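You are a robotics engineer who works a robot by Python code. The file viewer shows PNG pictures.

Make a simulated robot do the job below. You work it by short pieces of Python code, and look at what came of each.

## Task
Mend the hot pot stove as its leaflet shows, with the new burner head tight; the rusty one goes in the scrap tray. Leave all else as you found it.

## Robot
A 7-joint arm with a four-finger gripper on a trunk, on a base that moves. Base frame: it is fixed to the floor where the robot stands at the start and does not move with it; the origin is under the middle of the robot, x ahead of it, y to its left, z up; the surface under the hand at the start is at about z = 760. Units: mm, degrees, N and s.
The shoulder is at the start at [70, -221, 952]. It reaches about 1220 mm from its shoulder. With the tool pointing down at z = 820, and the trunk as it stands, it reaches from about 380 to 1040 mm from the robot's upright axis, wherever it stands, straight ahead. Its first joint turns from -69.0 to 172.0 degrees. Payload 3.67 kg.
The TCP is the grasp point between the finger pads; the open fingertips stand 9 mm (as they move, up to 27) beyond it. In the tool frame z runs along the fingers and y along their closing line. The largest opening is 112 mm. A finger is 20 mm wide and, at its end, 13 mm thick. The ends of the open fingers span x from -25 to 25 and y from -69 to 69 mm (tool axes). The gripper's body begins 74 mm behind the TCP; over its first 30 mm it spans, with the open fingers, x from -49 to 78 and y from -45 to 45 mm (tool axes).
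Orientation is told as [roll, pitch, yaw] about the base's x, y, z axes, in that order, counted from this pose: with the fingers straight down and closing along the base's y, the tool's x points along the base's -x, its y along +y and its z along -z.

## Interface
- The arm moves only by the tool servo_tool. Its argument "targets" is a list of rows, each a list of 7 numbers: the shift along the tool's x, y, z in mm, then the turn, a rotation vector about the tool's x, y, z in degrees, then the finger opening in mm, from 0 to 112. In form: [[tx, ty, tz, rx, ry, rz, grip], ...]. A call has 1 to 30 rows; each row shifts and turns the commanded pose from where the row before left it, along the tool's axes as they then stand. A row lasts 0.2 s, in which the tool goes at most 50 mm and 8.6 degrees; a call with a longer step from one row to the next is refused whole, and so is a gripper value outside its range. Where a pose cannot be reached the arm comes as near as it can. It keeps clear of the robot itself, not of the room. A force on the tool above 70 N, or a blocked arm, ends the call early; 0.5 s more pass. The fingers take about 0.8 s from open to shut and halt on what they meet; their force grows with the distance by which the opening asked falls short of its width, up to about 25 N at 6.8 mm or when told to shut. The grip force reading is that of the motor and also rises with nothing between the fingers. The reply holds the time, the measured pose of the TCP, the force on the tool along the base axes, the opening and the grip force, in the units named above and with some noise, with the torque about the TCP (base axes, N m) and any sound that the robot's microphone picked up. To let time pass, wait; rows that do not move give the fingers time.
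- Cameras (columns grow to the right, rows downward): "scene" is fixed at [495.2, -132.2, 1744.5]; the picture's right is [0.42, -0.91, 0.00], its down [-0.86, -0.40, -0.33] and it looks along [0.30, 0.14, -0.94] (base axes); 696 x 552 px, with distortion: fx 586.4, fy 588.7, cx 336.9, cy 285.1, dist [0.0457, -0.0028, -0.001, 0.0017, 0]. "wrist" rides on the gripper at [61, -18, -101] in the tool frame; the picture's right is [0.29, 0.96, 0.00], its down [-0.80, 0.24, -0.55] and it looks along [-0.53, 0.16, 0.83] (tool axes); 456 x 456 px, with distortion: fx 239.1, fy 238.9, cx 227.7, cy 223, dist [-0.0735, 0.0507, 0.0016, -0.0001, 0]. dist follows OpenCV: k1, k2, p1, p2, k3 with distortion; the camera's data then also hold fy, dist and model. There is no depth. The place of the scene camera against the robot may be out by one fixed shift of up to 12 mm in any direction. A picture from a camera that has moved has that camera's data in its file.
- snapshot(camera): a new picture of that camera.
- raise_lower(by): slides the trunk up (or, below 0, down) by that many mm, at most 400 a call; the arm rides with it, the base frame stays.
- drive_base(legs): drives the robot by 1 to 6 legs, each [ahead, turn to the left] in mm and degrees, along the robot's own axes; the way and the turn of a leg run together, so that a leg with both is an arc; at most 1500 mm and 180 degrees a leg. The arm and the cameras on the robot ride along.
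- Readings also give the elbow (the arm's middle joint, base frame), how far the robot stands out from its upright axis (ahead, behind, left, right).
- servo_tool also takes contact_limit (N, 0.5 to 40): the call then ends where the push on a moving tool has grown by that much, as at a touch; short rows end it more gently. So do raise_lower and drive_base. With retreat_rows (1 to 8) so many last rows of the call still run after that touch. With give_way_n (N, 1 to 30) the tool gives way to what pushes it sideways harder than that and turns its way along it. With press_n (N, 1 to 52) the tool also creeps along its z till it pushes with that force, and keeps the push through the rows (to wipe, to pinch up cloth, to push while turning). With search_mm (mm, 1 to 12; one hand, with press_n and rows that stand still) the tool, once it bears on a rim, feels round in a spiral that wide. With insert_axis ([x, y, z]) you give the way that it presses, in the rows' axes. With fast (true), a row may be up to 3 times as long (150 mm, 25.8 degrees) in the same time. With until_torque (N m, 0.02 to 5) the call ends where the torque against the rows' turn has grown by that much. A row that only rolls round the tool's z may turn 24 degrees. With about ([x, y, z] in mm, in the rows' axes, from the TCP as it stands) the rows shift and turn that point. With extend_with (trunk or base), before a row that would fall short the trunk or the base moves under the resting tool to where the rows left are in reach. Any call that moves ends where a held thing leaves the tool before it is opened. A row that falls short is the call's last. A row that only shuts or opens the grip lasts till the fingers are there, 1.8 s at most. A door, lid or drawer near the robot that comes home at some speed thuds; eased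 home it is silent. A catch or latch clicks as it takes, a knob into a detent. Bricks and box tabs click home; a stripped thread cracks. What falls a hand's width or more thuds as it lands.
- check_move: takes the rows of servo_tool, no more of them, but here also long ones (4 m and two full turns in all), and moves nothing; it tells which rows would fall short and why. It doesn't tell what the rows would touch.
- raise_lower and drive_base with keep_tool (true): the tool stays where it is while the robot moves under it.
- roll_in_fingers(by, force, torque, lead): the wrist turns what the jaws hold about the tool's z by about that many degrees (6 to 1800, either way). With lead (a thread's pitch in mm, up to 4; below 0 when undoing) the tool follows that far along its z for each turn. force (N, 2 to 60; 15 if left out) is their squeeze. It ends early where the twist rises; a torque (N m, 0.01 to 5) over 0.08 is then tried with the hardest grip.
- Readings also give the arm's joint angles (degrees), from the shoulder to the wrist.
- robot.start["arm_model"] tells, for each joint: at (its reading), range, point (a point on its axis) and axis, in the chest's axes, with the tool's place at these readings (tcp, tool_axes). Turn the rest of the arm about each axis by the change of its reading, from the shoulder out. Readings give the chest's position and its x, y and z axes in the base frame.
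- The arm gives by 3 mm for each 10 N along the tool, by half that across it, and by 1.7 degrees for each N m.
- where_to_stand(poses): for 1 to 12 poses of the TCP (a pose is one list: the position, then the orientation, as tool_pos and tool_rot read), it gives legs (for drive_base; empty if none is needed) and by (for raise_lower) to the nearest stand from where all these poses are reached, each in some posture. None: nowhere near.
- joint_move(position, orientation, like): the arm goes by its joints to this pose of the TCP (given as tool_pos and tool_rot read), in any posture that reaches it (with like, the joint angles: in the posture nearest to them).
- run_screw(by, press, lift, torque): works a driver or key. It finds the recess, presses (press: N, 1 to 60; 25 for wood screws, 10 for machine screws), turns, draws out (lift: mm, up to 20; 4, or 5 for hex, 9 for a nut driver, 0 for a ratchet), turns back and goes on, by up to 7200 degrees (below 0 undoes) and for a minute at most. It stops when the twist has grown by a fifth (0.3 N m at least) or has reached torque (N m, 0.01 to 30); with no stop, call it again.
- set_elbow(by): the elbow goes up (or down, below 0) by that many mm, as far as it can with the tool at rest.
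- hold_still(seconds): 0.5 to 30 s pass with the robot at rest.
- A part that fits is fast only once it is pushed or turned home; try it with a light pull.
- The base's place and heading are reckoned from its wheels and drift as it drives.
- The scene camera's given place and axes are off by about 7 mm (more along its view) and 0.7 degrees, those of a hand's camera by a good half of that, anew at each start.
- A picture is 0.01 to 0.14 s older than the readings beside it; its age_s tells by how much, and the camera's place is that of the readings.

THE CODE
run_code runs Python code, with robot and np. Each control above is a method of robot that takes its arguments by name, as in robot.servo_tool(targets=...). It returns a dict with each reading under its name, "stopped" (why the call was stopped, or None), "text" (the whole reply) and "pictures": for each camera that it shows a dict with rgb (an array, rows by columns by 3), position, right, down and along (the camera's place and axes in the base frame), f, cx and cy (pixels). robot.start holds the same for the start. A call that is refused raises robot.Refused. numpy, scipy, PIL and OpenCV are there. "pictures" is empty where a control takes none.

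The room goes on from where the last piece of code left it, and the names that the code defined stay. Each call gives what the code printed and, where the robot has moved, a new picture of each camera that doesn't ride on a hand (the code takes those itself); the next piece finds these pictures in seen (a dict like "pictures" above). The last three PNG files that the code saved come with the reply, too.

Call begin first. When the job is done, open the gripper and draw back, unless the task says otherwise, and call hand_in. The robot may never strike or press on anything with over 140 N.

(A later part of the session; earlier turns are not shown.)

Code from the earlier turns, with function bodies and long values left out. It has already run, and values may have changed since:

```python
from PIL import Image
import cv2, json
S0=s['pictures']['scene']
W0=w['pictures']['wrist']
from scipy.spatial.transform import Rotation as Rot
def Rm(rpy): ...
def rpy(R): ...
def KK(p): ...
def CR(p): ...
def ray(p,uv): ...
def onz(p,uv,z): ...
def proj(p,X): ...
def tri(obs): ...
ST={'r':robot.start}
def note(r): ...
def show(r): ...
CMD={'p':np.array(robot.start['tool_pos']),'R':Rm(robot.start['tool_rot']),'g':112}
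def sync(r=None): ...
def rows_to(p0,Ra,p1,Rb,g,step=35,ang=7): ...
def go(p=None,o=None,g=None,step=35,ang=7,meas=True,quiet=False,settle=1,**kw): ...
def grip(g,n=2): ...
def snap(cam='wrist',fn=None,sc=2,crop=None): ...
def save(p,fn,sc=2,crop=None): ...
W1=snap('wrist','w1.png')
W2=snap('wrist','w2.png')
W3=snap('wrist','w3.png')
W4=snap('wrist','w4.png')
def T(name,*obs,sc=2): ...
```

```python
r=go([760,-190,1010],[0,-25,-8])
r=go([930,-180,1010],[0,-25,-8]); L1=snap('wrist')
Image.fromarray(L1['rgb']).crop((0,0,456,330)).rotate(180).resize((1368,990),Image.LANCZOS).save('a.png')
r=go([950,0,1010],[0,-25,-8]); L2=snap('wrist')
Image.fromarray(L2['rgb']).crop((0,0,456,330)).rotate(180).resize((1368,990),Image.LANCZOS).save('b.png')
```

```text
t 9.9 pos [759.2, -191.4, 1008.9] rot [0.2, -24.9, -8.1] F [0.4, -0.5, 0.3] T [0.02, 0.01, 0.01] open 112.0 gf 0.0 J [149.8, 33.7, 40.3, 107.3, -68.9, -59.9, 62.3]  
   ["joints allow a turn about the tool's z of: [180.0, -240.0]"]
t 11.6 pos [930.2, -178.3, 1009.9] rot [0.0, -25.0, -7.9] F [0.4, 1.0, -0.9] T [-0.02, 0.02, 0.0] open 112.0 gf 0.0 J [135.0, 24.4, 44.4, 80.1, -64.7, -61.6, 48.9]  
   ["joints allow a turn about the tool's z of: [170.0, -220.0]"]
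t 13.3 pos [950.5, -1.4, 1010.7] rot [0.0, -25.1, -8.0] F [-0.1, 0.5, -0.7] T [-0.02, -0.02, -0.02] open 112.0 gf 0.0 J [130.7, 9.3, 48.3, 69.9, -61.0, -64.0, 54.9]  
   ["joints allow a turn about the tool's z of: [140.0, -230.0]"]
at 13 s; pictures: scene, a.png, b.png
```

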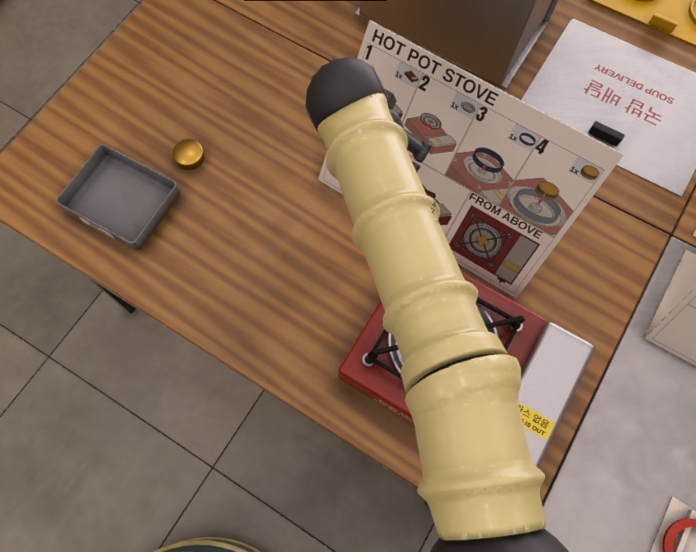

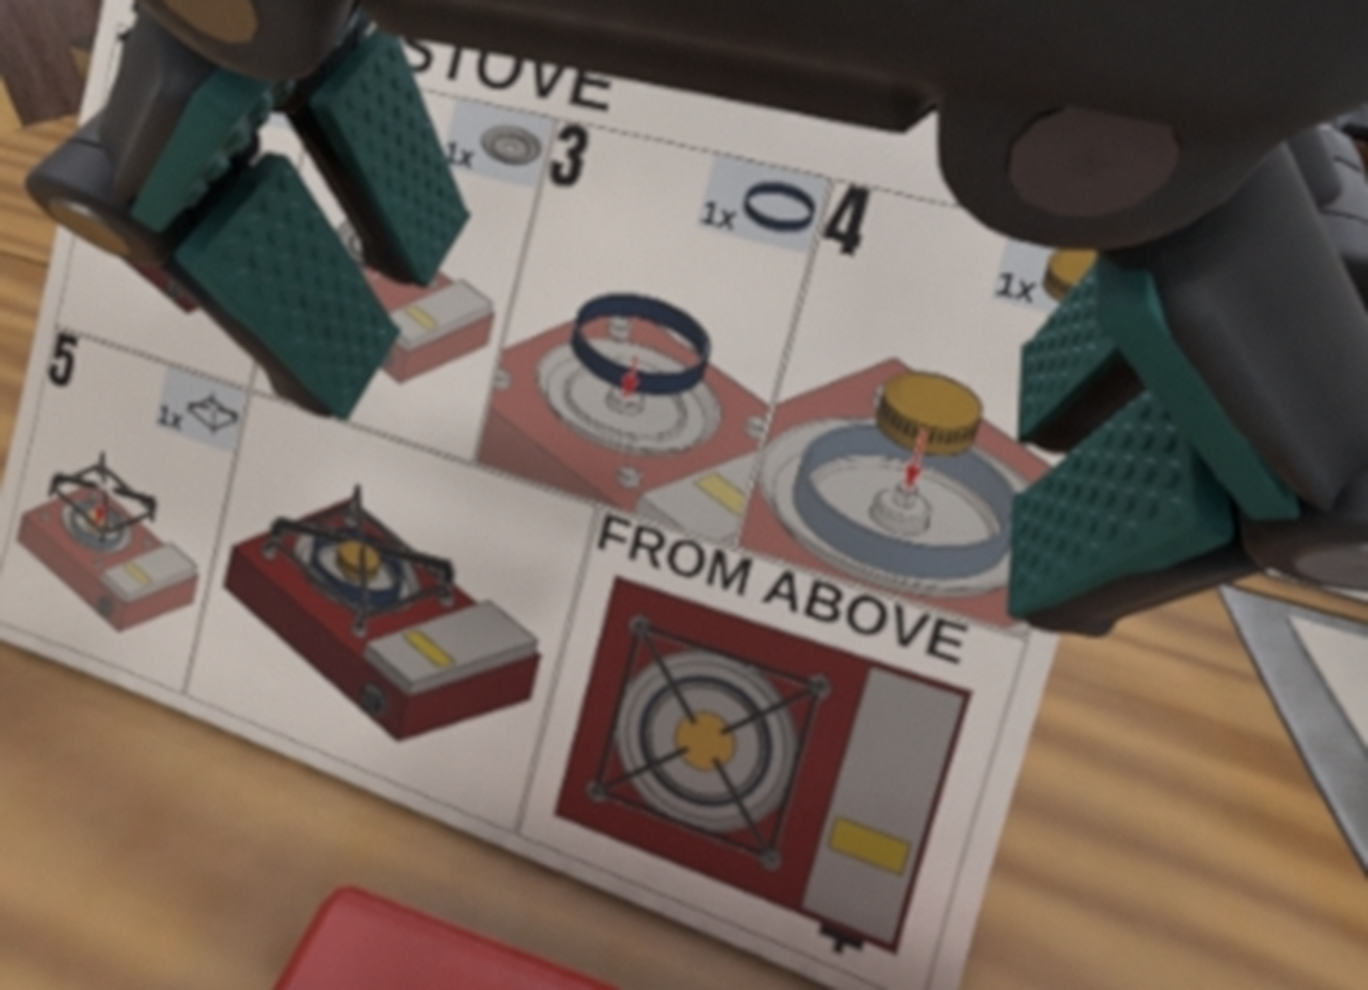

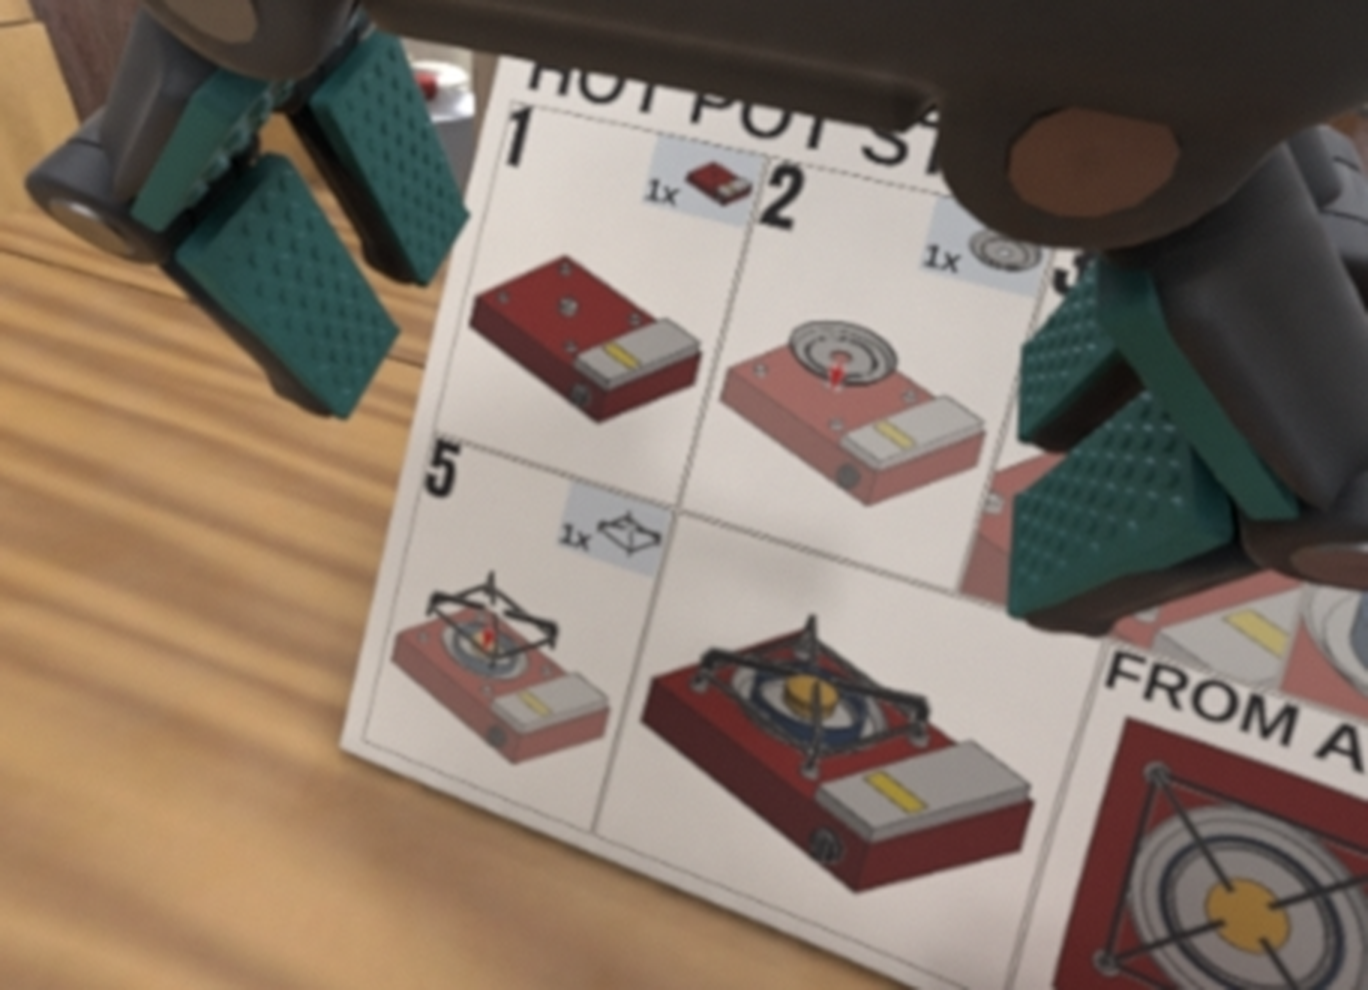

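```python
r=go([780,-150,1010],[0,-25,-8],quiet=True)
r=go([765,-207,960],[0,0,-8])
V={}
for yaw in (-8,-95,-50,40,85,130,172):
    r=go([765,-207,950],[0,0,yaw],ang=8.5,settle=3,quiet=False)
    V[yaw]=snap('wrist')
im=np.vstack([np.hstack([V[y]['rgb'][:320] for y in (-8,-95,-50)]),np.hstack([V[y]['rgb'][:320] for y in (40,85,172)])])
Image.fromarray(im).save('a.png')
```

```text
t 16.7 pos [765.4, -207.3, 961.2] rot [-0.2, 0.1, -8.3] F [0.2, 0.0, -0.8] T [0.0, 0.02, 0.0] open 112.0 gf 0.1 J [139.5, 32.9, 43.0, 94.5, -50.2, -76.2, 47.5]  
   ["joints allow a turn about the tool's z of: [180.0, -230.0]"]
t 17.6 pos [765.6, -206.5, 950.3] rot [0.2, -0.2, -7.8] F [0.7, 0.0, -0.3] T [-0.01, 0.01, 0.03] open 112.0 gf 0.1 J [138.6, 33.4, 43.4, 95.3, -51.4, -75.1, 47.8]  
   ['mean force: [0.36, -0.23, -0.01]', "joints allow a turn about the tool's z of: [180.0, -230.0]"]
t 20.7 pos [764.2, -207.3, 949.4] rot [-0.1, 0.0, -95.1] F [-0.3, -0.2, 0.7] T [0.04, 0.01, 0.02] open 112.0 gf 0.0 J [147.1, 22.6, 26.3, 95.2, -35.6, -65.7, 124.1]  
   ['mean force: [0.33, 0.38, 0.18]', "joints allow a turn about the tool's z of: [90.0, -320.0]"]
t 22.6 pos [764.9, -206.6, 949.7] rot [0.0, 0.0, -50.1] F [0.1, -0.5, -0.2] T [0.02, 0.0, 0.04] open 112.0 gf 0.1 J [143.0, 28.9, 35.5, 95.2, -44.7, -70.9, 85.6]  
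   ['mean force: [-0.11, 0.08, 0.26]', "joints allow a turn about the tool's z of: [130.0, -270.0]"]
t 25.4 pos [764.0, -207.3, 950.8] rot [0.0, 0.0, 40.0] F [-0.7, -0.2, 0.3] T [0.03, 0.0, -0.01] open 112.0 gf 0.1 J [134.3, 36.8, 50.9, 95.2, -56.3, -79.8, 3.0]  
   ['mean force: [0.32, -0.47, -0.31]', "joints allow a turn about the tool's z of: [220.0, -180.0]"]
t 27.3 pos [765.1, -206.4, 949.0] rot [0.2, -0.3, 85.3] F [0.3, 0.1, -0.2] T [0.0, -0.01, 0.0] open 112.0 gf 0.1 J [129.6, 39.3, 58.0, 95.0, -60.5, -83.8, -39.8]  
   ['mean force: [0.21, 0.2, 0.17]', "joints allow a turn about the tool's z of: [270.0, -140.0]"]
t 29.2 pos [765.6, -208.2, 951.5] rot [0.0, 0.1, 129.9] F [0.2, 0.2, -0.4] T [0.03, 0.04, 0.01] open 112.0 gf 0.0 J [126.3, 40.8, 63.3, 95.1, -63.7, -86.8, -82.7]  
   ['mean force: [0.0, 0.31, -0.01]', "joints allow a turn about the tool's z of: [310.0, -90.0]"]
t 30.9 pos [765.3, -207.3, 949.9] rot [0.0, 0.1, 171.8] F [-0.6, 0.1, -1.0] T [0.01, -0.01, 0.01] open 112.0 gf 0.1 J [122.6, 42.0, 68.6, 95.2, -66.4, -89.5, -123.3]  
   ['mean force: [0.05, 0.08, -0.11]', "joints allow a turn about the tool's z of: [350.0, -50.0]"]
at 31 s; pictures: scene, a.png
```

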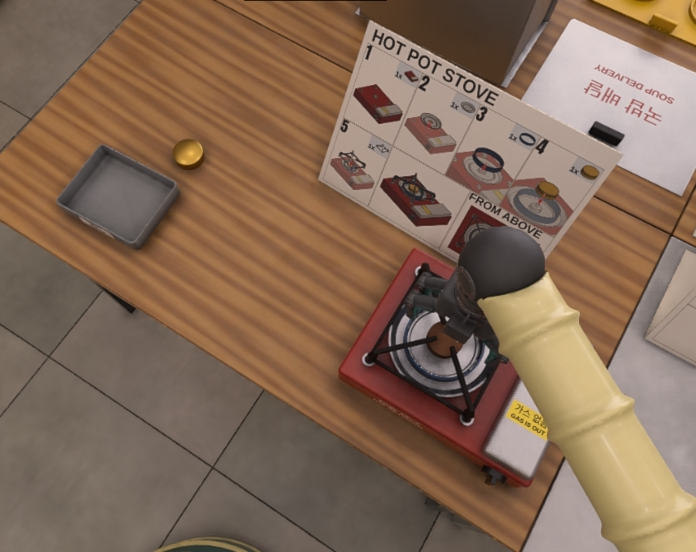

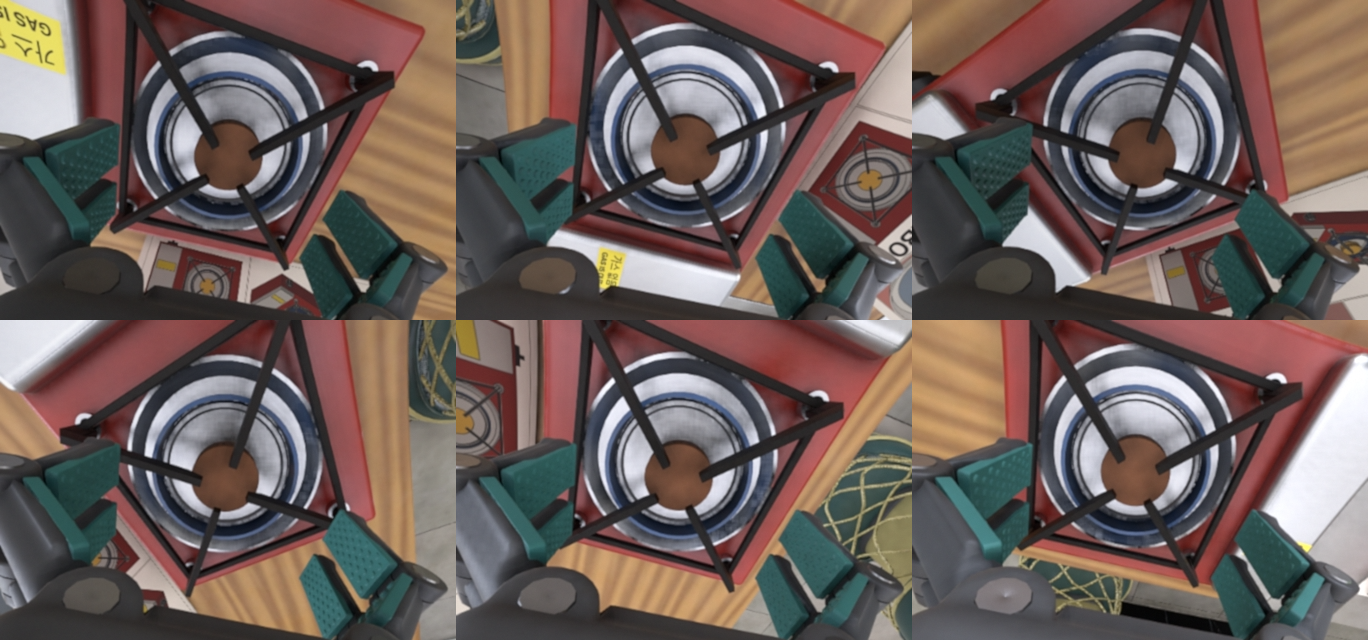

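```python
from scipy.ndimage import map_coordinates
from scipy.optimize import least_squares
def samp(img,uv): return np.stack([map_coordinates(img[...,c].astype(float),[uv[:,1],uv[:,0]],order=1) for c in range(3)],1)
def head_edges(p,c,z,r0=18,r1=36):
    pts=[]
    for a in np.radians(np.arange(0,360,4)):
        rr=np.arange(r0,r1,.2); X=np.c_[c[0]+rr*np.cos(a),c[1]+rr*np.sin(a),np.full(len(rr),z)]
        uv=proj(p,X); col=samp(p['rgb'],uv); b=col[:,2]
        if not (col[:10,0]-col[:10,2]).min()>25: continue
        bi=b[:10].mean(); bo=b[-25:].mean()
        if bo<bi+60 or b.min()<bi-18: continue
        k=np.argmax(b>(bi+bo)/2); 
        if k>0: pts.append((a,uv[k]))
    return pts
for y,p in V.items():
    E=head_edges(p,(764,-206.5),861); 
    P=np.array([onz(p,uv,861) for a,uv in E])
    camdir=(p['position'][:2]-[764,-206.5]); camdir/=np.linalg.norm(camdir)
    m=((P[:,:2]-[764,-206.5])@camdir)<10
    f=least_squares(lambda x:np.hypot(P[m,0]-x[0],P[m,1]-x[1])-x[2],[764,-206,26],loss='soft_l1',f_scale=.3)
    print(y,m.sum(),np.round(f.x,2).tolist(),np.std(f.fun).round(2))
def overlay(p,circles,fn,sc=4,crop=(100,0,360,260),pts=None):
    im=cv2.resize(p['rgb'][crop[1]:crop[3],crop[0]:crop[2]],None,fx=sc,fy=sc,interpolation=cv2.INTER_CUBIC).copy()
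    a=np.radians(np.arange(0,360,5))
    for (x,y,z,r) in circles:
        uv=proj(p,np.c_[x+r*np.cos(a),y+r*np.sin(a),np.full(len(a),z)])
        for q in uv: cv2.circle(im,tuple(np.round((q-crop[:2]+.5)*sc-.5).astype(int).tolist()),1,(0,255,0),-1)
    if pts is not None:
        for q in proj(p,pts): cv2.circle(im,tuple(np.round((q-crop[:2]+.5)*sc-.5).astype(int).tolist()),3,(255,255,0),-1)
    Image.fromarray(im).save(fn)
C=[(764,-206.5,861,26),(764,-206.5,843,26),(764,-206.5,852,58)]
overlay(V[-8],C,'a.png'); overlay(W4,C,'b.png',crop=(90,40,350,300))
```

```text
-8 40 [765.12, -206.79, 27.92] 0.14
-95 33 [764.71, -201.76, 27.88] 0.71
-50 39 [764.76, -204.19, 27.56] 0.3
40 39 [767.04, -209.35, 27.76] 0.2
85 38 [769.95, -207.5, 27.34] 0.25
130 22 [770.28, -204.38, 27.74] 0.12
172 25 [770.19, -202.56, 27.91] 0.17
at 31 s; pictures: a.png, b.png
```

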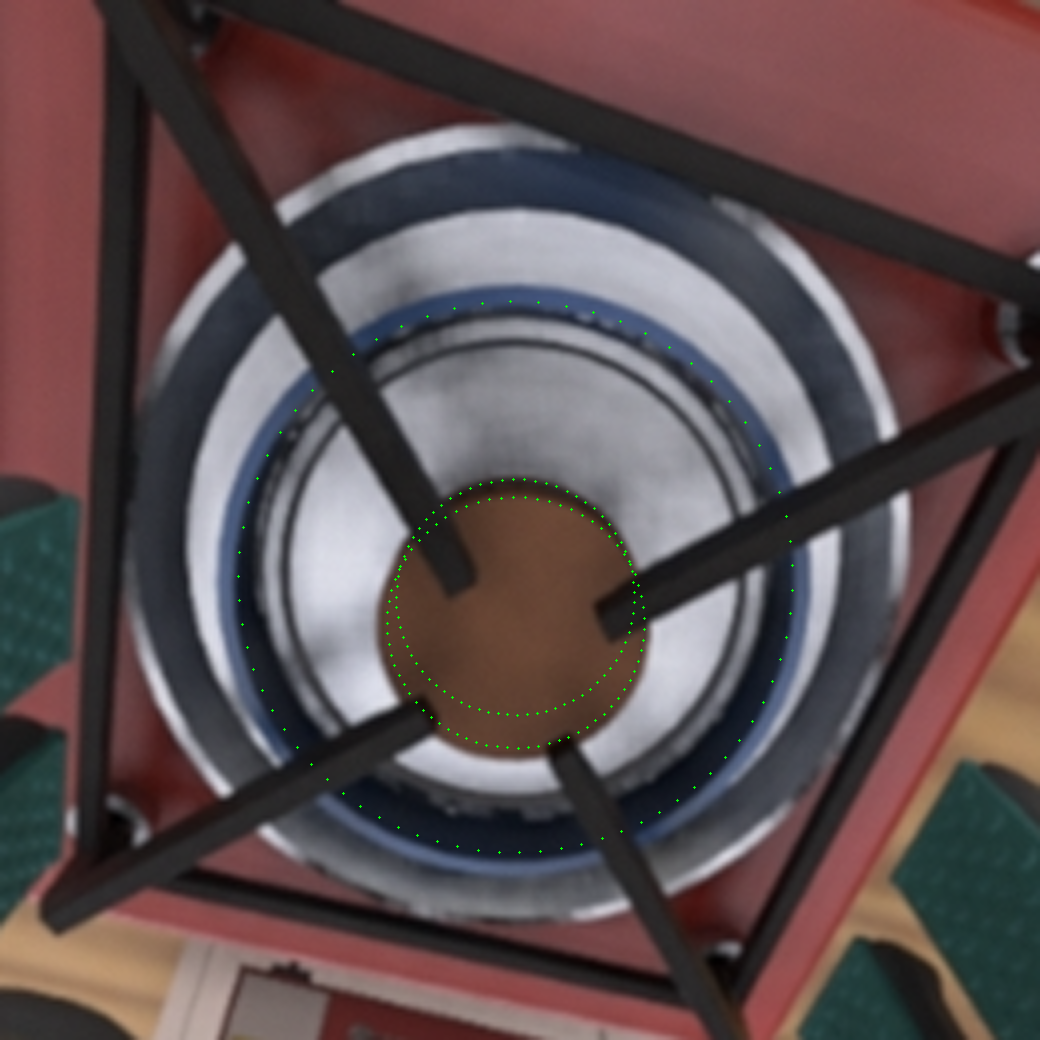

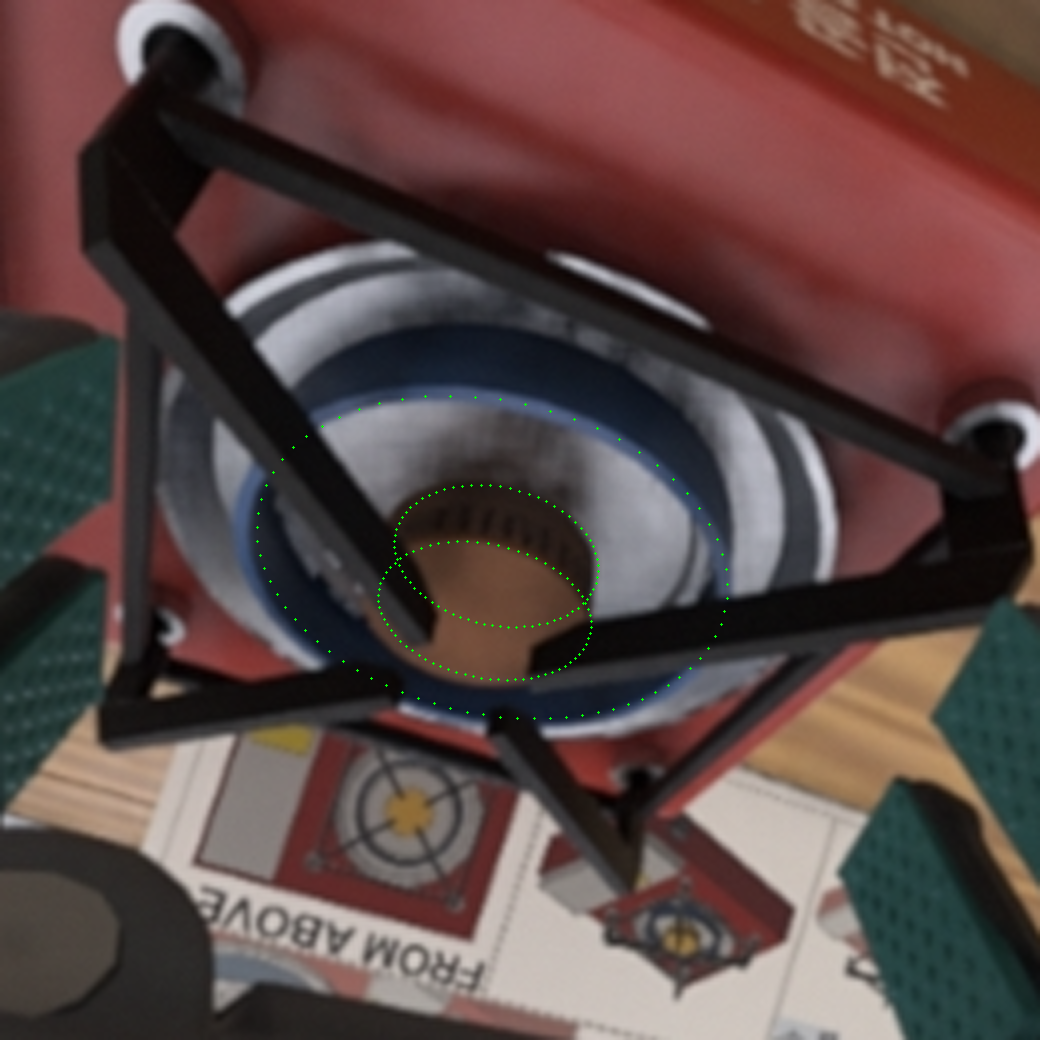

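```python
views=[W0,W1,W2,W3,W4,L1,L2]+[V[y] for y in V]
mask=np.full((456,456),255,np.uint8)
cv2.fillPoly(mask,[np.array([[0,125],[45,130],[85,112],[126,118],[124,230],[110,240],[150,262],[160,280],[305,308],[292,255],[315,225],[316,212],[342,182],[410,235],[456,250],[456,456],[0,456]])],0)
sift=cv2.SIFT_create(contrastThreshold=0.015)
F=[]
for p in views:
    g=cv2.cvtColor(cv2.resize(p['rgb'],None,fx=2,fy=2,interpolation=cv2.INTER_CUBIC),cv2.COLOR_RGB2GRAY)
    k,d=sift.detectAndCompute(g,cv2.resize(mask,None,fx=2,fy=2,interpolation=cv2.INTER_NEAREST))
    F.append(((np.array([q.pt for q in k])+.25)/2-.5,d))
def nrm(p,uv): 
    n=cv2.undistortPointsIter(np.array(uv,float)[:,None],KK(p),np.array(p['dist'],float),None,None,(3,100,1e-9))[:,0]; n=np.c_[n,np.ones(len(n))]; return n/np.linalg.norm(n,axis=1)[:,None]
bf=cv2.BFMatcher(); M=[]
for i in range(len(views)):
  for j in range(i+1,len(views)):
    mm=[a for a,b in bf.knnMatch(F[i][1],F[j][1],k=2) if a.distance<.7*b.distance]
    if len(mm)<3: continue
    a=nrm(views[i],F[i][0][[m.queryIdx for m in mm]]); b=nrm(views[j],F[j][0][[m.trainIdx for m in mm]])
    da=a@CR(views[i]); db=b@CR(views[j]); t=views[j]['position']-views[i]['position']
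    n=np.cross(t,da); n/=np.linalg.norm(n,axis=1)[:,None]; e=(n*db).sum(1)*239
    keep=[]
    for q in range(len(mm)):
        if abs(e[q])>9: continue
        s=np.linalg.lstsq(np.c_[da[q],-db[q]],t,rcond=None)[0]; X=views[i]['position']+s[0]*da[q]
        if s.min()<80 or s.max()>1500: continue
        if np.hypot(X[0]-767,X[1]+205)<135 and X[2]>790: continue
        keep.append(q)
    if len(keep)>=3: M.append((i,j,a[keep],b[keep]))
print([(i,j,len(a)) for i,j,a,b in M])
HE=[(k,nrm(views[k],np.array([uv for a,uv in head_edges(views[k],onz(views[k],proj(views[k],[765,-206,861])[0],861),861) if (np.array([np.cos(a),np.sin(a)])@(views[k]['position'][:2]-[765,-206]))/np.linalg.norm(views[k]['position'][:2]-[765,-206])<.3]))) for k in [1]+list(range(7,14))]
CRs=[CR(p) for p in views]
def poses(x):
    dR=Rot.from_rotvec(x[3:6],degrees=True).as_matrix(); out=[]
    for k,p in enumerate(views):
        e=x[10+6*k:16+6*k]
        out.append((p['position']+CRs[k].T@x[:3]+e[:3],Rot.from_rotvec(e[3:],degrees=True).as_matrix()@CRs[k].T@dR))
    return out
def res(x):
    P=poses(x); r=[x[:3]/4,x[3:6]/.4]
    for k in range(len(views)): e=x[10+6*k:16+6*k]; r+= [e[:3]/.6,e[3:]/.12]
    rr=[]
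    for i,j,a,b in M:
        da=a@P[i][1].T; db=b@P[j][1].T; t=P[j][0]-P[i][0]; n=np.cross(t,da); n/=np.linalg.norm(n,axis=1)[:,None]; rr.append((n*db).sum(1)*239/.6)
    for k,a in HE:
        d=a@P[k][1].T; X=P[k][0]+d*((x[8]-P[k][0][2])/d[:,2])[:,None]; rr.append((np.hypot(X[:,0]-x[6],X[:,1]-x[7])-x[9])/.4)
    rr=np.concatenate(rr); rr=np.sign(rr)*np.sqrt(2*np.log1p(rr**2/2))
    return np.concatenate(r+[rr])
x0=np.zeros(10+6*len(views)); x0[6:10]=[767,-205,861,27.7]
f=least_squares(res,x0); cov=np.linalg.inv(f.jac.T@f.jac)
print(np.round(f.x[:10],2).tolist()); print(np.round(np.sqrt(np.diag(cov))[:10],2).tolist()); print(np.median(np.abs(f.fun)))
print(f.x[10:].reshape(-1,6))
```

```text
[(0, 3, 4), (1, 2, 30), (1, 3, 46), (1, 4, 45), (1, 5, 78), (1, 6, 51), (1, 7, 35), (1, 8, 7), (1, 9, 18), (1, 11, 11), (2, 3, 5), (2, 4, 22), (2, 5, 14), (2, 7, 39), (2, 8, 8), (2, 9, 5), (2, 10, 5), (2, 11, 8), (3, 4, 79), (3, 5, 82), (3, 6, 45), (3, 7, 22), (3, 9, 4), (3, 11, 5), (4, 5, 49), (4, 6, 34), (4, 7, 7), (4, 9, 3), (4, 11, 5), (5, 6, 204), (5, 7, 35), (5, 8, 52), (5, 9, 24), (5, 10, 6), (5, 11, 15), (6, 7, 12), (6, 8, 23), (6, 9, 7), (6, 11, 17), (7, 8, 8), (7, 9, 19), (7, 10, 5), (7, 11, 8), (8, 9, 7), (8, 10, 4), (8, 11, 17), (9, 11, 6), (10, 12, 3), (10, 13, 4), (11, 12, 3), (11, 13, 12), (12, 13, 6)]
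[2.19, 5.08, -2.89, 0.13, -0.05, -0.11, 767.6, -204.75, 863.48, 28.13]
[0.31, 0.81, 0.96, 0.08, 0.09, 0.1, 0.27, 0.26, 1.49, 0.13]
0.31664018725643117
[[ 0.2  0.4  0.1  0.1 -0.   0.1]
 [ 0.3 -0.5  0.5 -0.1  0.1  0.1]
 [-0.3 -0.5  0.  -0.1  0.1  0. ]
 [-0.6 -0.1  0.2  0.  -0.  -0.1]
 [ 0.7  0.5 -0.1  0.  -0.   0. ]
 [-1.1 -0.  -0.2  0.1  0.   0. ]
 [ 0.5  0.3 -0.2  0.1  0.  -0. ]
 [ 0.2 -0.2 -0.7 -0.   0.1  0. ]
 [ 0.5 -0.2 -0.2 -0.   0.1  0.1]
 [-0.7 -0.2  0.1 -0.1 -0.1 -0.1]
 [ 0.4  0.7  0.2  0.1  0.  -0. ]
 [-0.1 -0.1  1.   0.1 -0.  -0.1]
 [-0.1 -0.1 -0.3 -0.1 -0.1  0.1]
 [ 0.2  0.  -0.4 -0.   0.  -0. ]]
at 31 s; pictures: none, as the robot has not moved
```

```python
CAL=f.x[:6].copy()
def fix(p):
    if p.get('fixed'): return p
    q=dict(p); C=CR(p); Rn=C.T@Rot.from_rotvec(CAL[3:],degrees=True).as_matrix()
    q['position']=p['position']+C.T@CAL[:3]; q['right'],q['down'],q['along']=Rn.T; q['fixed']=True; return q
def snap(cam='wrist',fn=None,sc=2,crop=None):
    p=robot.snapshot(camera=cam)['pictures'][cam]
    if cam=='wrist': p=fix(p)
    if fn: save(p,fn,sc,crop)
    return p
W0,W1,W2,W3,W4=[fix(p) for p in (W0,W1,W2,W3,W4)]; V={y:fix(p) for y,p in V.items()}
Ci=T('Ci',(W1,(386,174)),(W2,(374,362)),(W3,(360,277)),(W4,(392,400)))
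Di=T('Di',(W1,(446,201)),(W2,(428,381)),(W3,(404,306)),(W4,(447,412)))
Ai=T('Ai',(W1,(423,259)),(W2,(410,426)),(W3,(399,350)),(W4,(430,440)))
Bi=T('Bi',(W1,(369,234)),(W2,(357,408)),(W3,(353,322)),(W4,(378,428)))
Do=T('Do',(W1,(678,101)),(W2,(645,303)),(W3,(628,245)),(W4,(690,375)))
Ao=T('Ao',(W1,(492,426)),(W2,(477,560)),(W3,(480,495)),(W4,(494,522)))
Bo=T('Bo',(W3,(254,354)),(W4,(232,448)))
Ds=T('Ds',(W1,(646,103)),(W2,(621,277)),(W3,(674,191)),(W4,(677,298)))
Cs=T('Cs',(W2,(282,112)),(W4,(270,103)))
cor=T('corner',(W1,(738,50)),(W2,(705,232)),(W3,(853,98)),(W4,(803,241)))
HC=np.array([767.6,-204.8])
for n,X in (('Do',Do),('Ao',Ao),('Bo',Bo),('Ds',Ds),('Cs',Cs)): d=X[:2]-HC; print(n,np.hypot(*d),np.degrees(np.arctan2(d[1],d[0])))
C=[(*HC,863,28),(*HC,843,28),(*HC,854,58),(*HC,854,62),(*HC,832,62)]
overlay(W4,C,'b.png',crop=(90,40,350,300))
r=go([*HC,950],[0,0,-6.5],ang=8.5,settle=3)
G={}
for g in (112,75,58,30):
    r=grip(g,3); G[g]=(snap(),r)
im=np.vstack([np.hstack([G[g][0]['rgb'][60:340,30:430] for g in gg]) for gg in ((112,75),(58,30))])
Image.fromarray(im).resize((1600,1120),Image.LANCZOS).save('a.png')
```

```text
Ci [ 753.1 -215.8  884. ] [array([-0.2,  0.6]), array([-0.1, -0.7]), array([-1. ,  0.7]), array([ 1.1, -0.6])]
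Di [ 755.6 -189.9  883.5] [array([-2.1, -0.5]), array([-0.2, -0.5]), array([ 1.6, -0.6]), array([0.9, 1.8])]
Ai [ 782.6 -192.3  882.7] [array([-0.9, -0.2]), array([-0.6, -0.2]), array([ 0.9, -0.5]), array([0.7, 1. ])]
Bi [ 778.6 -218.7  884.7] [array([-1.1, -0.2]), array([-0.1, -0.4]), array([0.1, 0.4]), array([1.1, 0.2])]
Do [ 693.6 -111.3  884.5] [array([-2. , -0.5]), array([-0.4,  0.6]), array([ 4.5, -3.7]), array([-1.1,  3.3])]
Ao [ 859.3 -132.   884. ] [array([-0.8, -0. ]), array([-0.3, -1.1]), array([0.7, 0.4]), array([0.3, 0.9])]
Bo [ 843.1 -299.6  882.4] [array([ 0.4, -0.3]), array([-0.3,  0.4])]
Ds [ 692.  -109.1  839.5] [array([-1.4,  0.7]), array([-0.6, -0.5]), array([ 1. , -1.2]), array([1.3, 1.4])]
Cs [ 671.8 -282.1  834. ] [array([-0.6, -0.3]), array([0.8, 0.2])]
corner [659.6 -73.3 825.2] [array([-1.2,  0.3]), array([-0.7, -1.3]), array([2.2, 0.4]), array([0.5, 1.6])]
Do 119.24943840980677 128.36740106476043
Ao 117.07669963501047 38.46373028342501
Bo 121.25492855855275 -51.465032888899074
Ds 121.98370481173124 128.31956250968992
Cs 123.10635462633775 -141.08839349087475
t 35.8 pos [766.8, -204.3, 949.1] rot [-0.5, 0.2, -6.3] F [0.0, -0.5, -0.4] T [0.02, -0.02, 0.0] open 112.0 gf 0.1 J [138.0, 33.1, 44.1, 94.8, -51.7, -76.1, 46.6]  
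   ['mean force: [0.09, -0.19, -0.3]', "joints allow a turn about the tool's z of: [180.0, -230.0]"]
t 36.5 pos [766.8, -204.2, 949.2] rot [-0.5, 0.2, -6.2] F [0.5, -0.4, 0.5] T [0.03, 0.0, 0.02] open 112.0 gf 0.0 J [138.0, 33.1, 44.1, 94.8, -51.7, -76.1, 46.6]  
   ['mean force: [0.33, -0.06, 0.05]', "joints allow a turn about the tool's z of: [180.0, -230.0]"]
t 37.7 pos [767.0, -204.6, 948.8] rot [-0.5, 0.2, -6.2] F [-0.8, -0.1, 1.2] T [0.0, 0.0, -0.01] open 74.7 gf 0.0 J [138.0, 33.2, 44.1, 94.7, -51.7, -76.1, 46.5]  
   ['mean force: [-0.2, 0.38, 0.0]', "joints allow a turn about the tool's z of: [180.0, -230.0]"]
t 38.7 pos [767.9, -203.8, 949.2] rot [-0.4, 0.2, -6.2] F [-0.6, 0.0, 0.0] T [0.02, -0.01, -0.01] open 57.9 gf 0.1 J [138.0, 33.1, 44.1, 94.8, -51.7, -76.0, 46.5]  
   ['mean force: [0.03, -0.22, -0.35]', "joints allow a turn about the tool's z of: [180.0, -230.0]"]
t 39.9 pos [767.2, -205.2, 949.4] rot [-0.4, 0.2, -6.2] F [0.7, -0.1, 0.5] T [0.03, 0.01, -0.03] open 30.2 gf 0.1 J [138.0, 33.2, 44.1, 94.7, -51.6, -76.1, 46.5]  
   ['mean force: [0.12, 0.16, -0.06]', "joints allow a turn about the tool's z of: [180.0, -230.0]"]
at 40 s; pictures: scene, b.png, a.png
```

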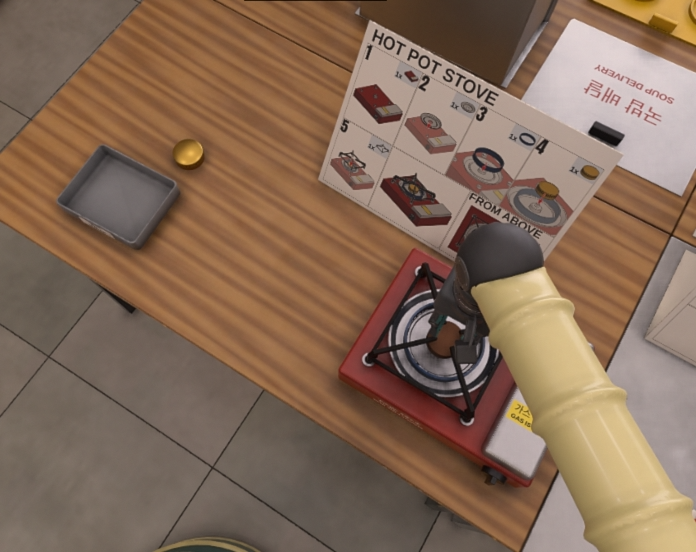

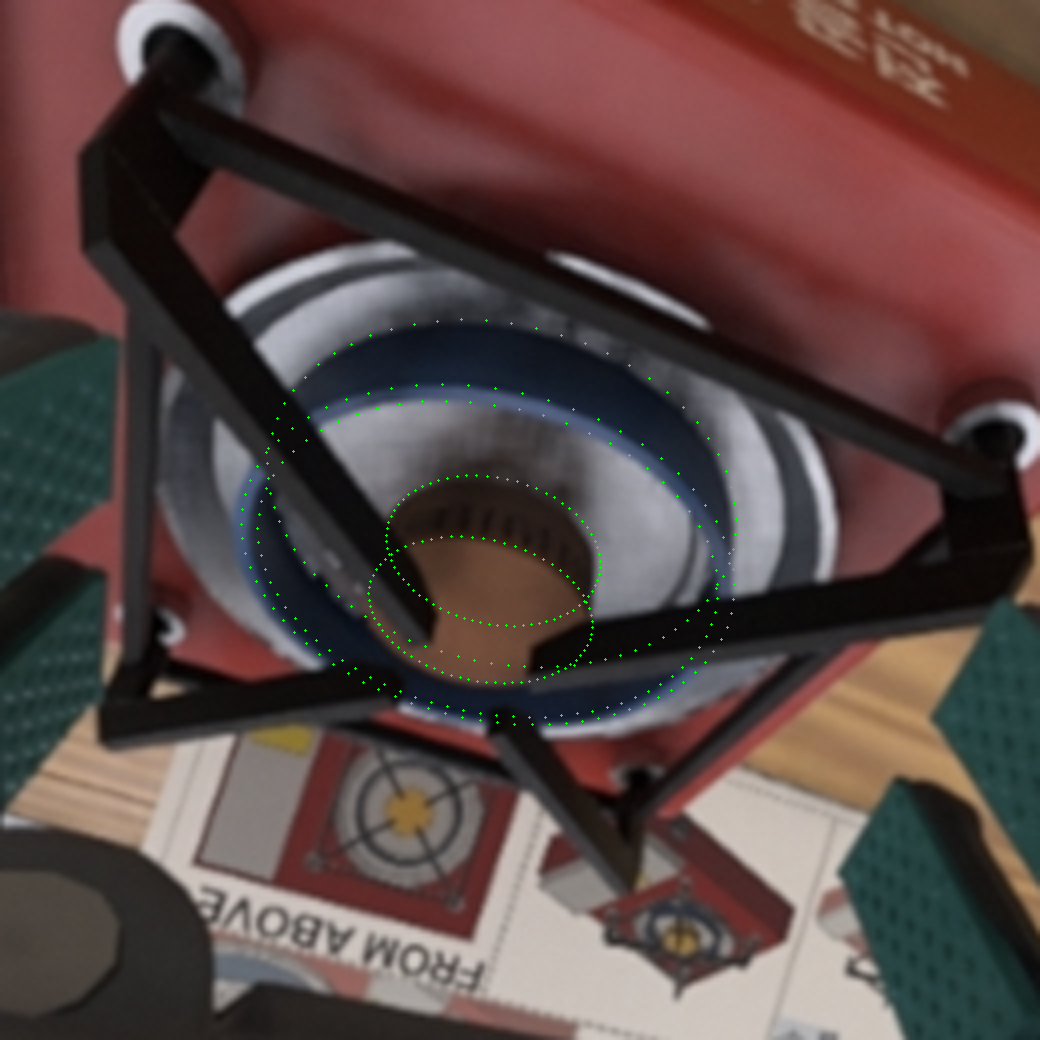

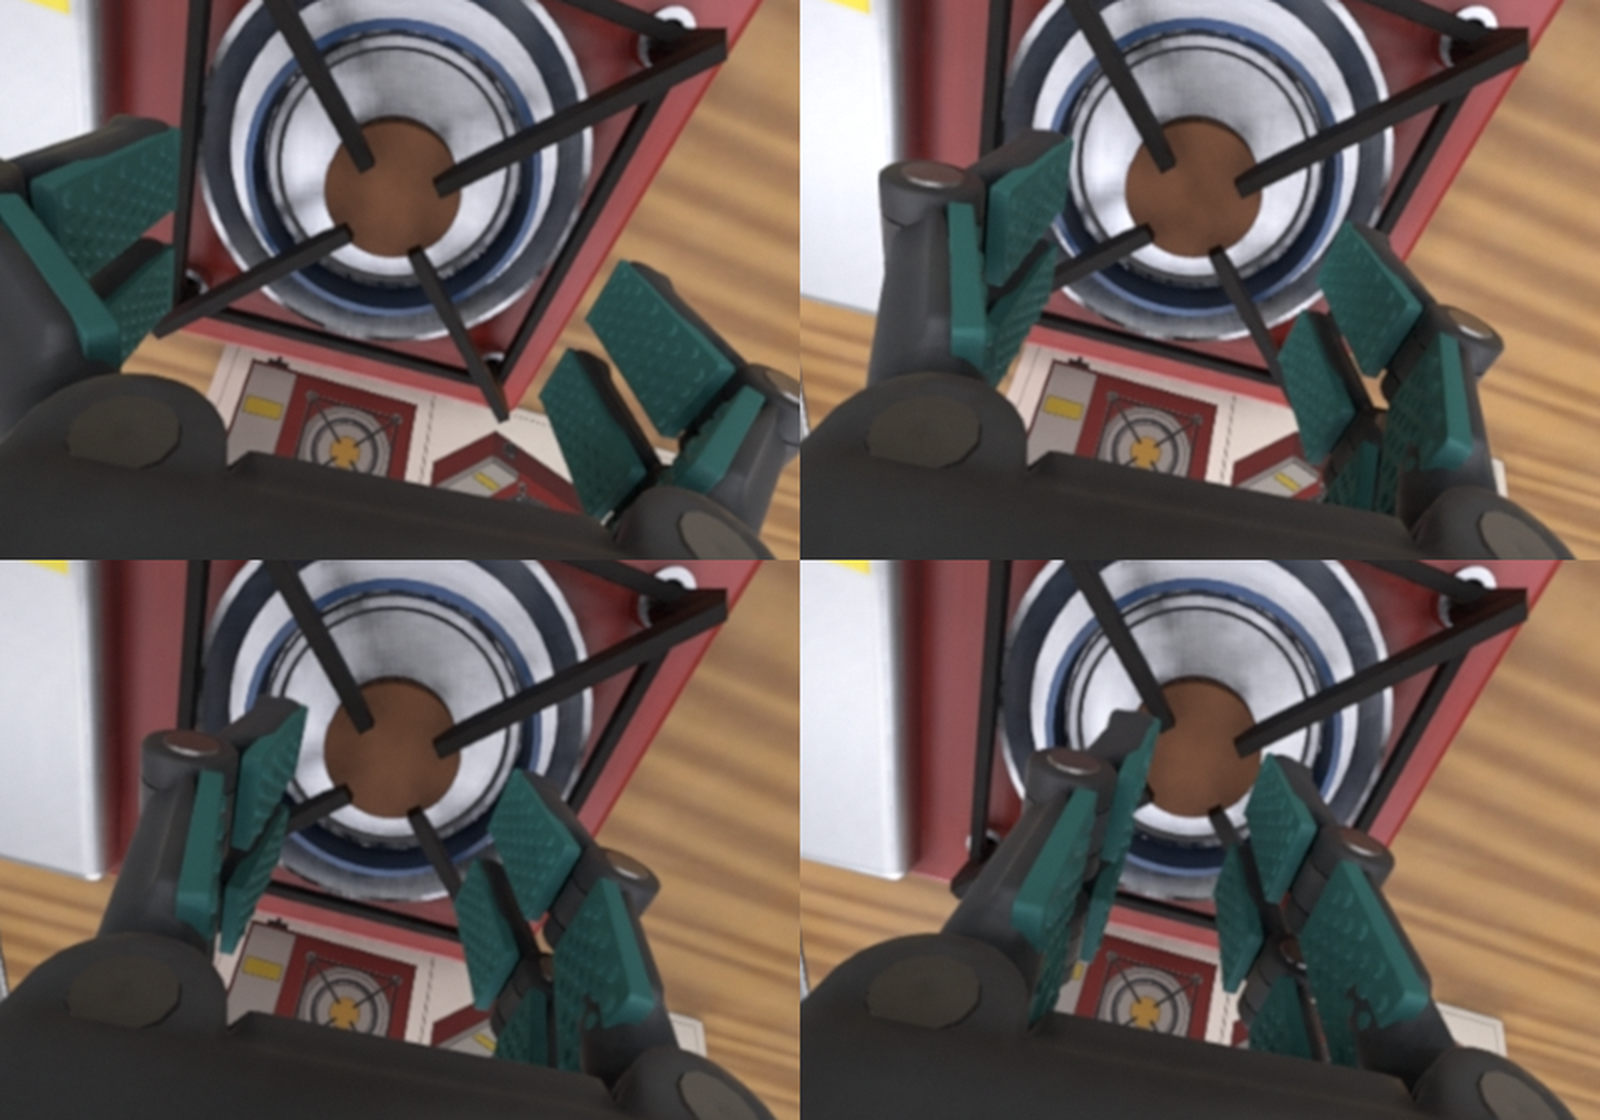

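```python
def toolray(p,r,uv):
    o,d=ray(p,uv); R=Rm(r['tool_rot']); return R.T@(o-r['tool_pos']),R.T@d
pts={112:[((622,261),1),((587,316),1),((571,350),1),((540,392),1),((179,129),-1)],
     75:[((1347-800,223),1),((1316-800,282),1),((1302-800,312),1),((1277-800,355),1),((1071-800,138),-1)],
     58:[((515,769-560),1),((489,830-560),1),((476,860-560),1),((457,903-560),1),((305,707-560),-1)],
     30:[((1265-800,755-560),1),((1246-800,813-560),1),((1234-800,843-560),1),((1216-800,886-560),1),((1159-800,722-560),-1)]}
for g in pts:
    p,r=G[g]; out=[]
    for uv,sg in pts[g]:
        o,d=toolray(p,r,(np.array(uv)+.5)/2-.5+[30,60]); out.append(o+d*(sg*g/2-o[1])/d[1])
    print(g,out)
for P in ([916,365,775,0,0,0],[787,440,790,0,0,0],[780,110,800,0,0,-6.5]):
    print(P,robot.where_to_stand(poses=[P])['text'])
```

```text
112 [array([24.9, 56. ,  5.5]), array([ 6.6, 56. ,  6.1]), array([-4.2, 56. ,  4. ]), array([-23.1,  56. ,   6.3]), array([ 25.7, -56. ,   2.9])]
75 [array([25.1, 37.5, 17.6]), array([ 5.1, 37.5, 18.8]), array([-5.5, 37.5, 18.2]), array([-25. ,  37.5,  20.9]), array([ 27.5, -37.5,  10. ])]
58 [array([25. , 29. , 25.7]), array([ 5.2, 29. , 24.5]), array([-5.6, 29. , 24. ]), array([-22.6,  29. ,  23.5]), array([ 31.6, -29. ,  -0.6])]
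30 [array([21.6, 15. , 27. ]), array([ 4.7, 15. , 22.9]), array([-6. , 15. , 23.3]), array([-23.6,  15. ,  24.9]), array([ 207.1,  -15. , -666.5])]
[916, 365, 775, 0, 0, 0] legs: [[0.0, 18.4], [237.2, 0.0], [0.0, -18.4]]
by: 0.0
[787, 440, 790, 0, 0, 0] legs: [[0.0, 45.0], [212.1, 0.0], [0.0, -45.0]]
by: 0.0
[780, 110, 800, 0, 0, -6.5] legs: []
by: 0.0
at 40 s; pictures: scene
```

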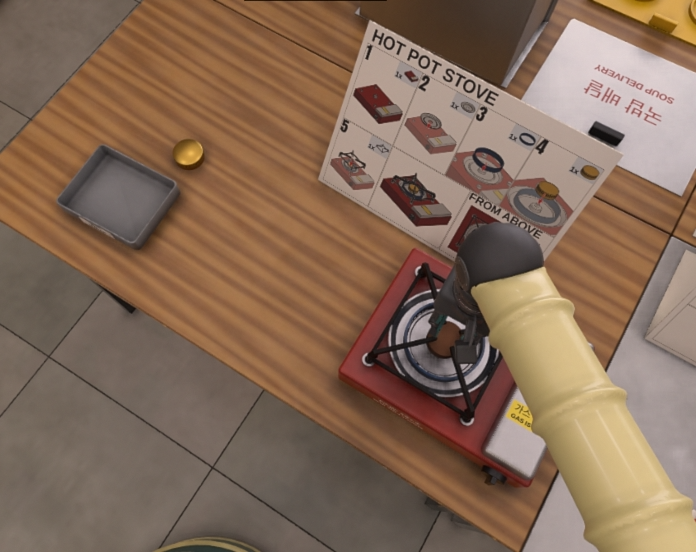

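```python
r=go([720,-150,1000],[0,0,0],g=112)
r=note(robot.drive_base(legs=[[0,33]])); print(r['text'])
for P in ([916,365,775,0,0,0],[916,365,900,0,0,20],[787,440,790,0,0,0],[780,110,800,0,0,-6.5],[767,-205,870,0,0,-6.5]):
    print(P,robot.where_to_stand(poses=[P])['text'])
```

```text
t 41.1 pos [720.6, -150.0, 999.4] rot [0.1, -0.3, -0.1] F [0.5, 0.0, 0.1] T [0.03, -0.01, 0.0] open 111.7 gf 0.1 J [142.2, 31.6, 47.7, 98.8, -48.7, -77.7, 46.2]  
   ["joints allow a turn about the tool's z of: [180.0, -230.0]"]
t: 43.2
tool_pos: [690.2, 256.5, 1000.0]
tool_rot: [0.0, -0.4, 32.0]
contact_force: [0.6, 0.8, 0.2]
torque: [-0.02, 0.01, 0.0]
opening: 111.7
grasp_force: 0.1
joint angles: [142.2, 31.5, 47.6, 98.8, -48.5, -77.6, 46.1]
elbow: [562.0, -202.0, 1297.6]
trunk travel left (down, up): [-400.0, 440.0]
robot x, y, heading: [1.5, -0.2, 32.1]
stands out: [781.0, 280.0, 300.0, 568.0]
chest position: [-0.1, 0.8, 951.8]
chest axes: [[0.848, 0.5299, -0.0003], [-0.5299, 0.848, 0.0002], [0.0004, 0.0, 1.0]]
[916, 365, 775, 0, 0, 0] legs: [[150.0, 0.0]]
by: 0.0
[916, 365, 900, 0, 0, 20] legs: [[150.0, 0.0]]
by: 0.0
[787, 440, 790, 0, 0, 0] legs: [[75.0, 0.0]]
by: 0.0
[780, 110, 800, 0, 0, -6.5] legs: []
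by: 0.0
[767, -205, 870, 0, 0, -6.5] legs: []
by: 0.0
at 43 s; pictures: scene
```

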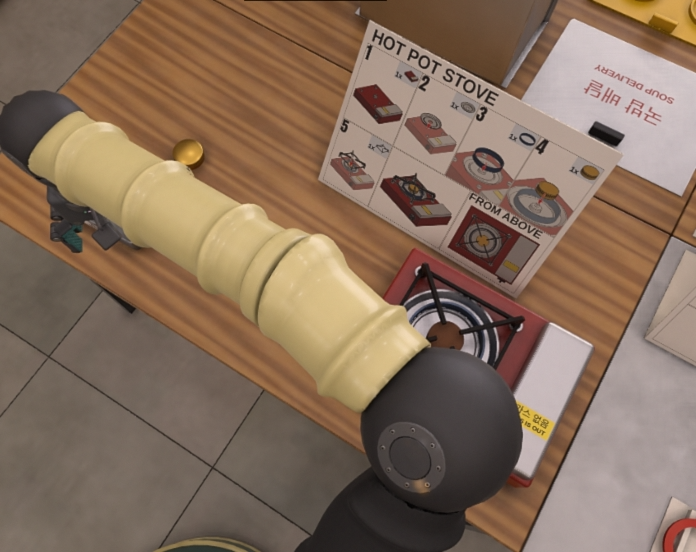

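```python
def chk(*poses):
    sync(); p,R=CMD['p'],CMD['R']; rows=[]
    for P in poses:
        rows+=rows_to(p,R,np.array(P[:3],float),Rm(P[3:]),CMD['g'],step=150,ang=45); p,R=np.array(P[:3],float),Rm(P[3:])
    print(robot.check_move(targets=rows)['text'])
chk([916,365,900,0,0,25],[916,365,780,0,0,25])
chk([787,440,900,0,0,25],[787,440,790,0,0,25])
r=go([830,380,950],[0,0,25],settle=3); N1=snap('wrist','a.png')
```

```text
every row is in reach
every row is in reach
t 45.2 pos [829.6, 380.8, 949.5] rot [0.2, 0.1, 25.1] F [0.4, -0.4, -0.7] T [0.0, -0.01, -0.01] open 111.7 gf 0.0 J [126.6, 17.7, 47.0, 68.3, -46.1, -79.8, 39.8]  
   ['mean force: [0.57, 0.49, 0.48]', "joints allow a turn about the tool's z of: [170.0, -220.0]"]
at 45 s; pictures: scene, a.png
```

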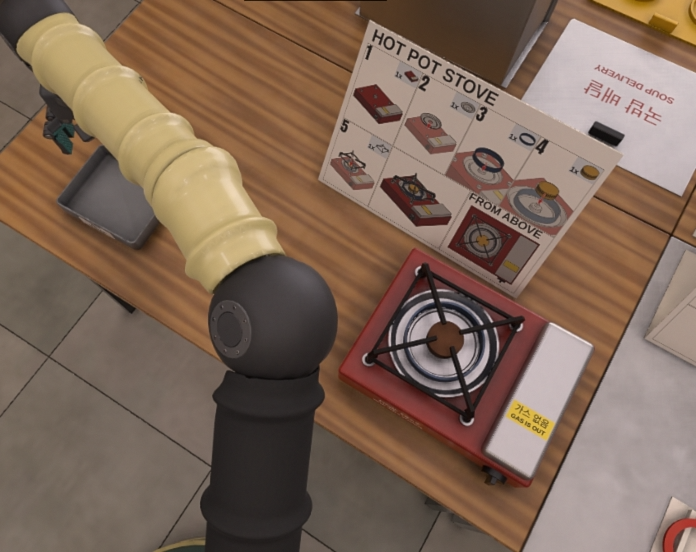

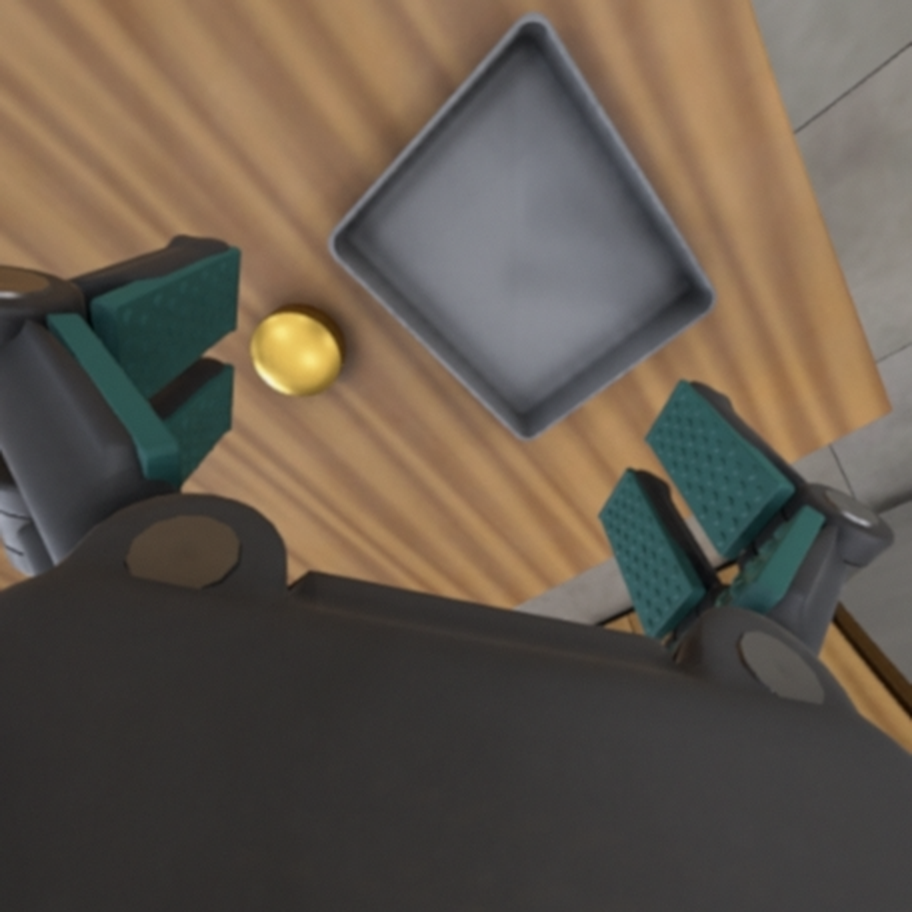

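```python
r=go([915,360,860],[0,0,25],settle=3); N2=snap('wrist','a.png')
r=go([800,380,900],[0,0,10],quiet=True)
r=go([720,410,860],[0,-30,-10],settle=3); N3=snap('wrist','b.png')
```

```text
t 47.0 pos [916.7, 358.2, 860.4] rot [-0.3, 0.1, 24.7] F [-0.6, -0.6, -1.0] T [-0.02, 0.02, 0.02] open 111.7 gf 0.0 J [117.6, 18.0, 45.4, 58.8, -48.7, -77.7, 32.7]  
   ['mean force: [0.08, 0.13, -0.19]', "joints allow a turn about the tool's z of: [180.0, -210.0]"]
t 50.5 pos [719.7, 409.0, 860.9] rot [0.2, -29.8, -10.1] F [0.9, -0.6, 0.7] T [0.02, 0.06, -0.03] open 111.7 gf 0.2 J [139.5, 0.0, 30.3, 94.8, -62.7, -53.3, 105.7]  
   ['mean force: [-0.17, 0.04, 0.11]', "joints allow a turn about the tool's z of: [80.0, -280.0]"]
at 51 s; pictures: scene, a.png, b.png
```

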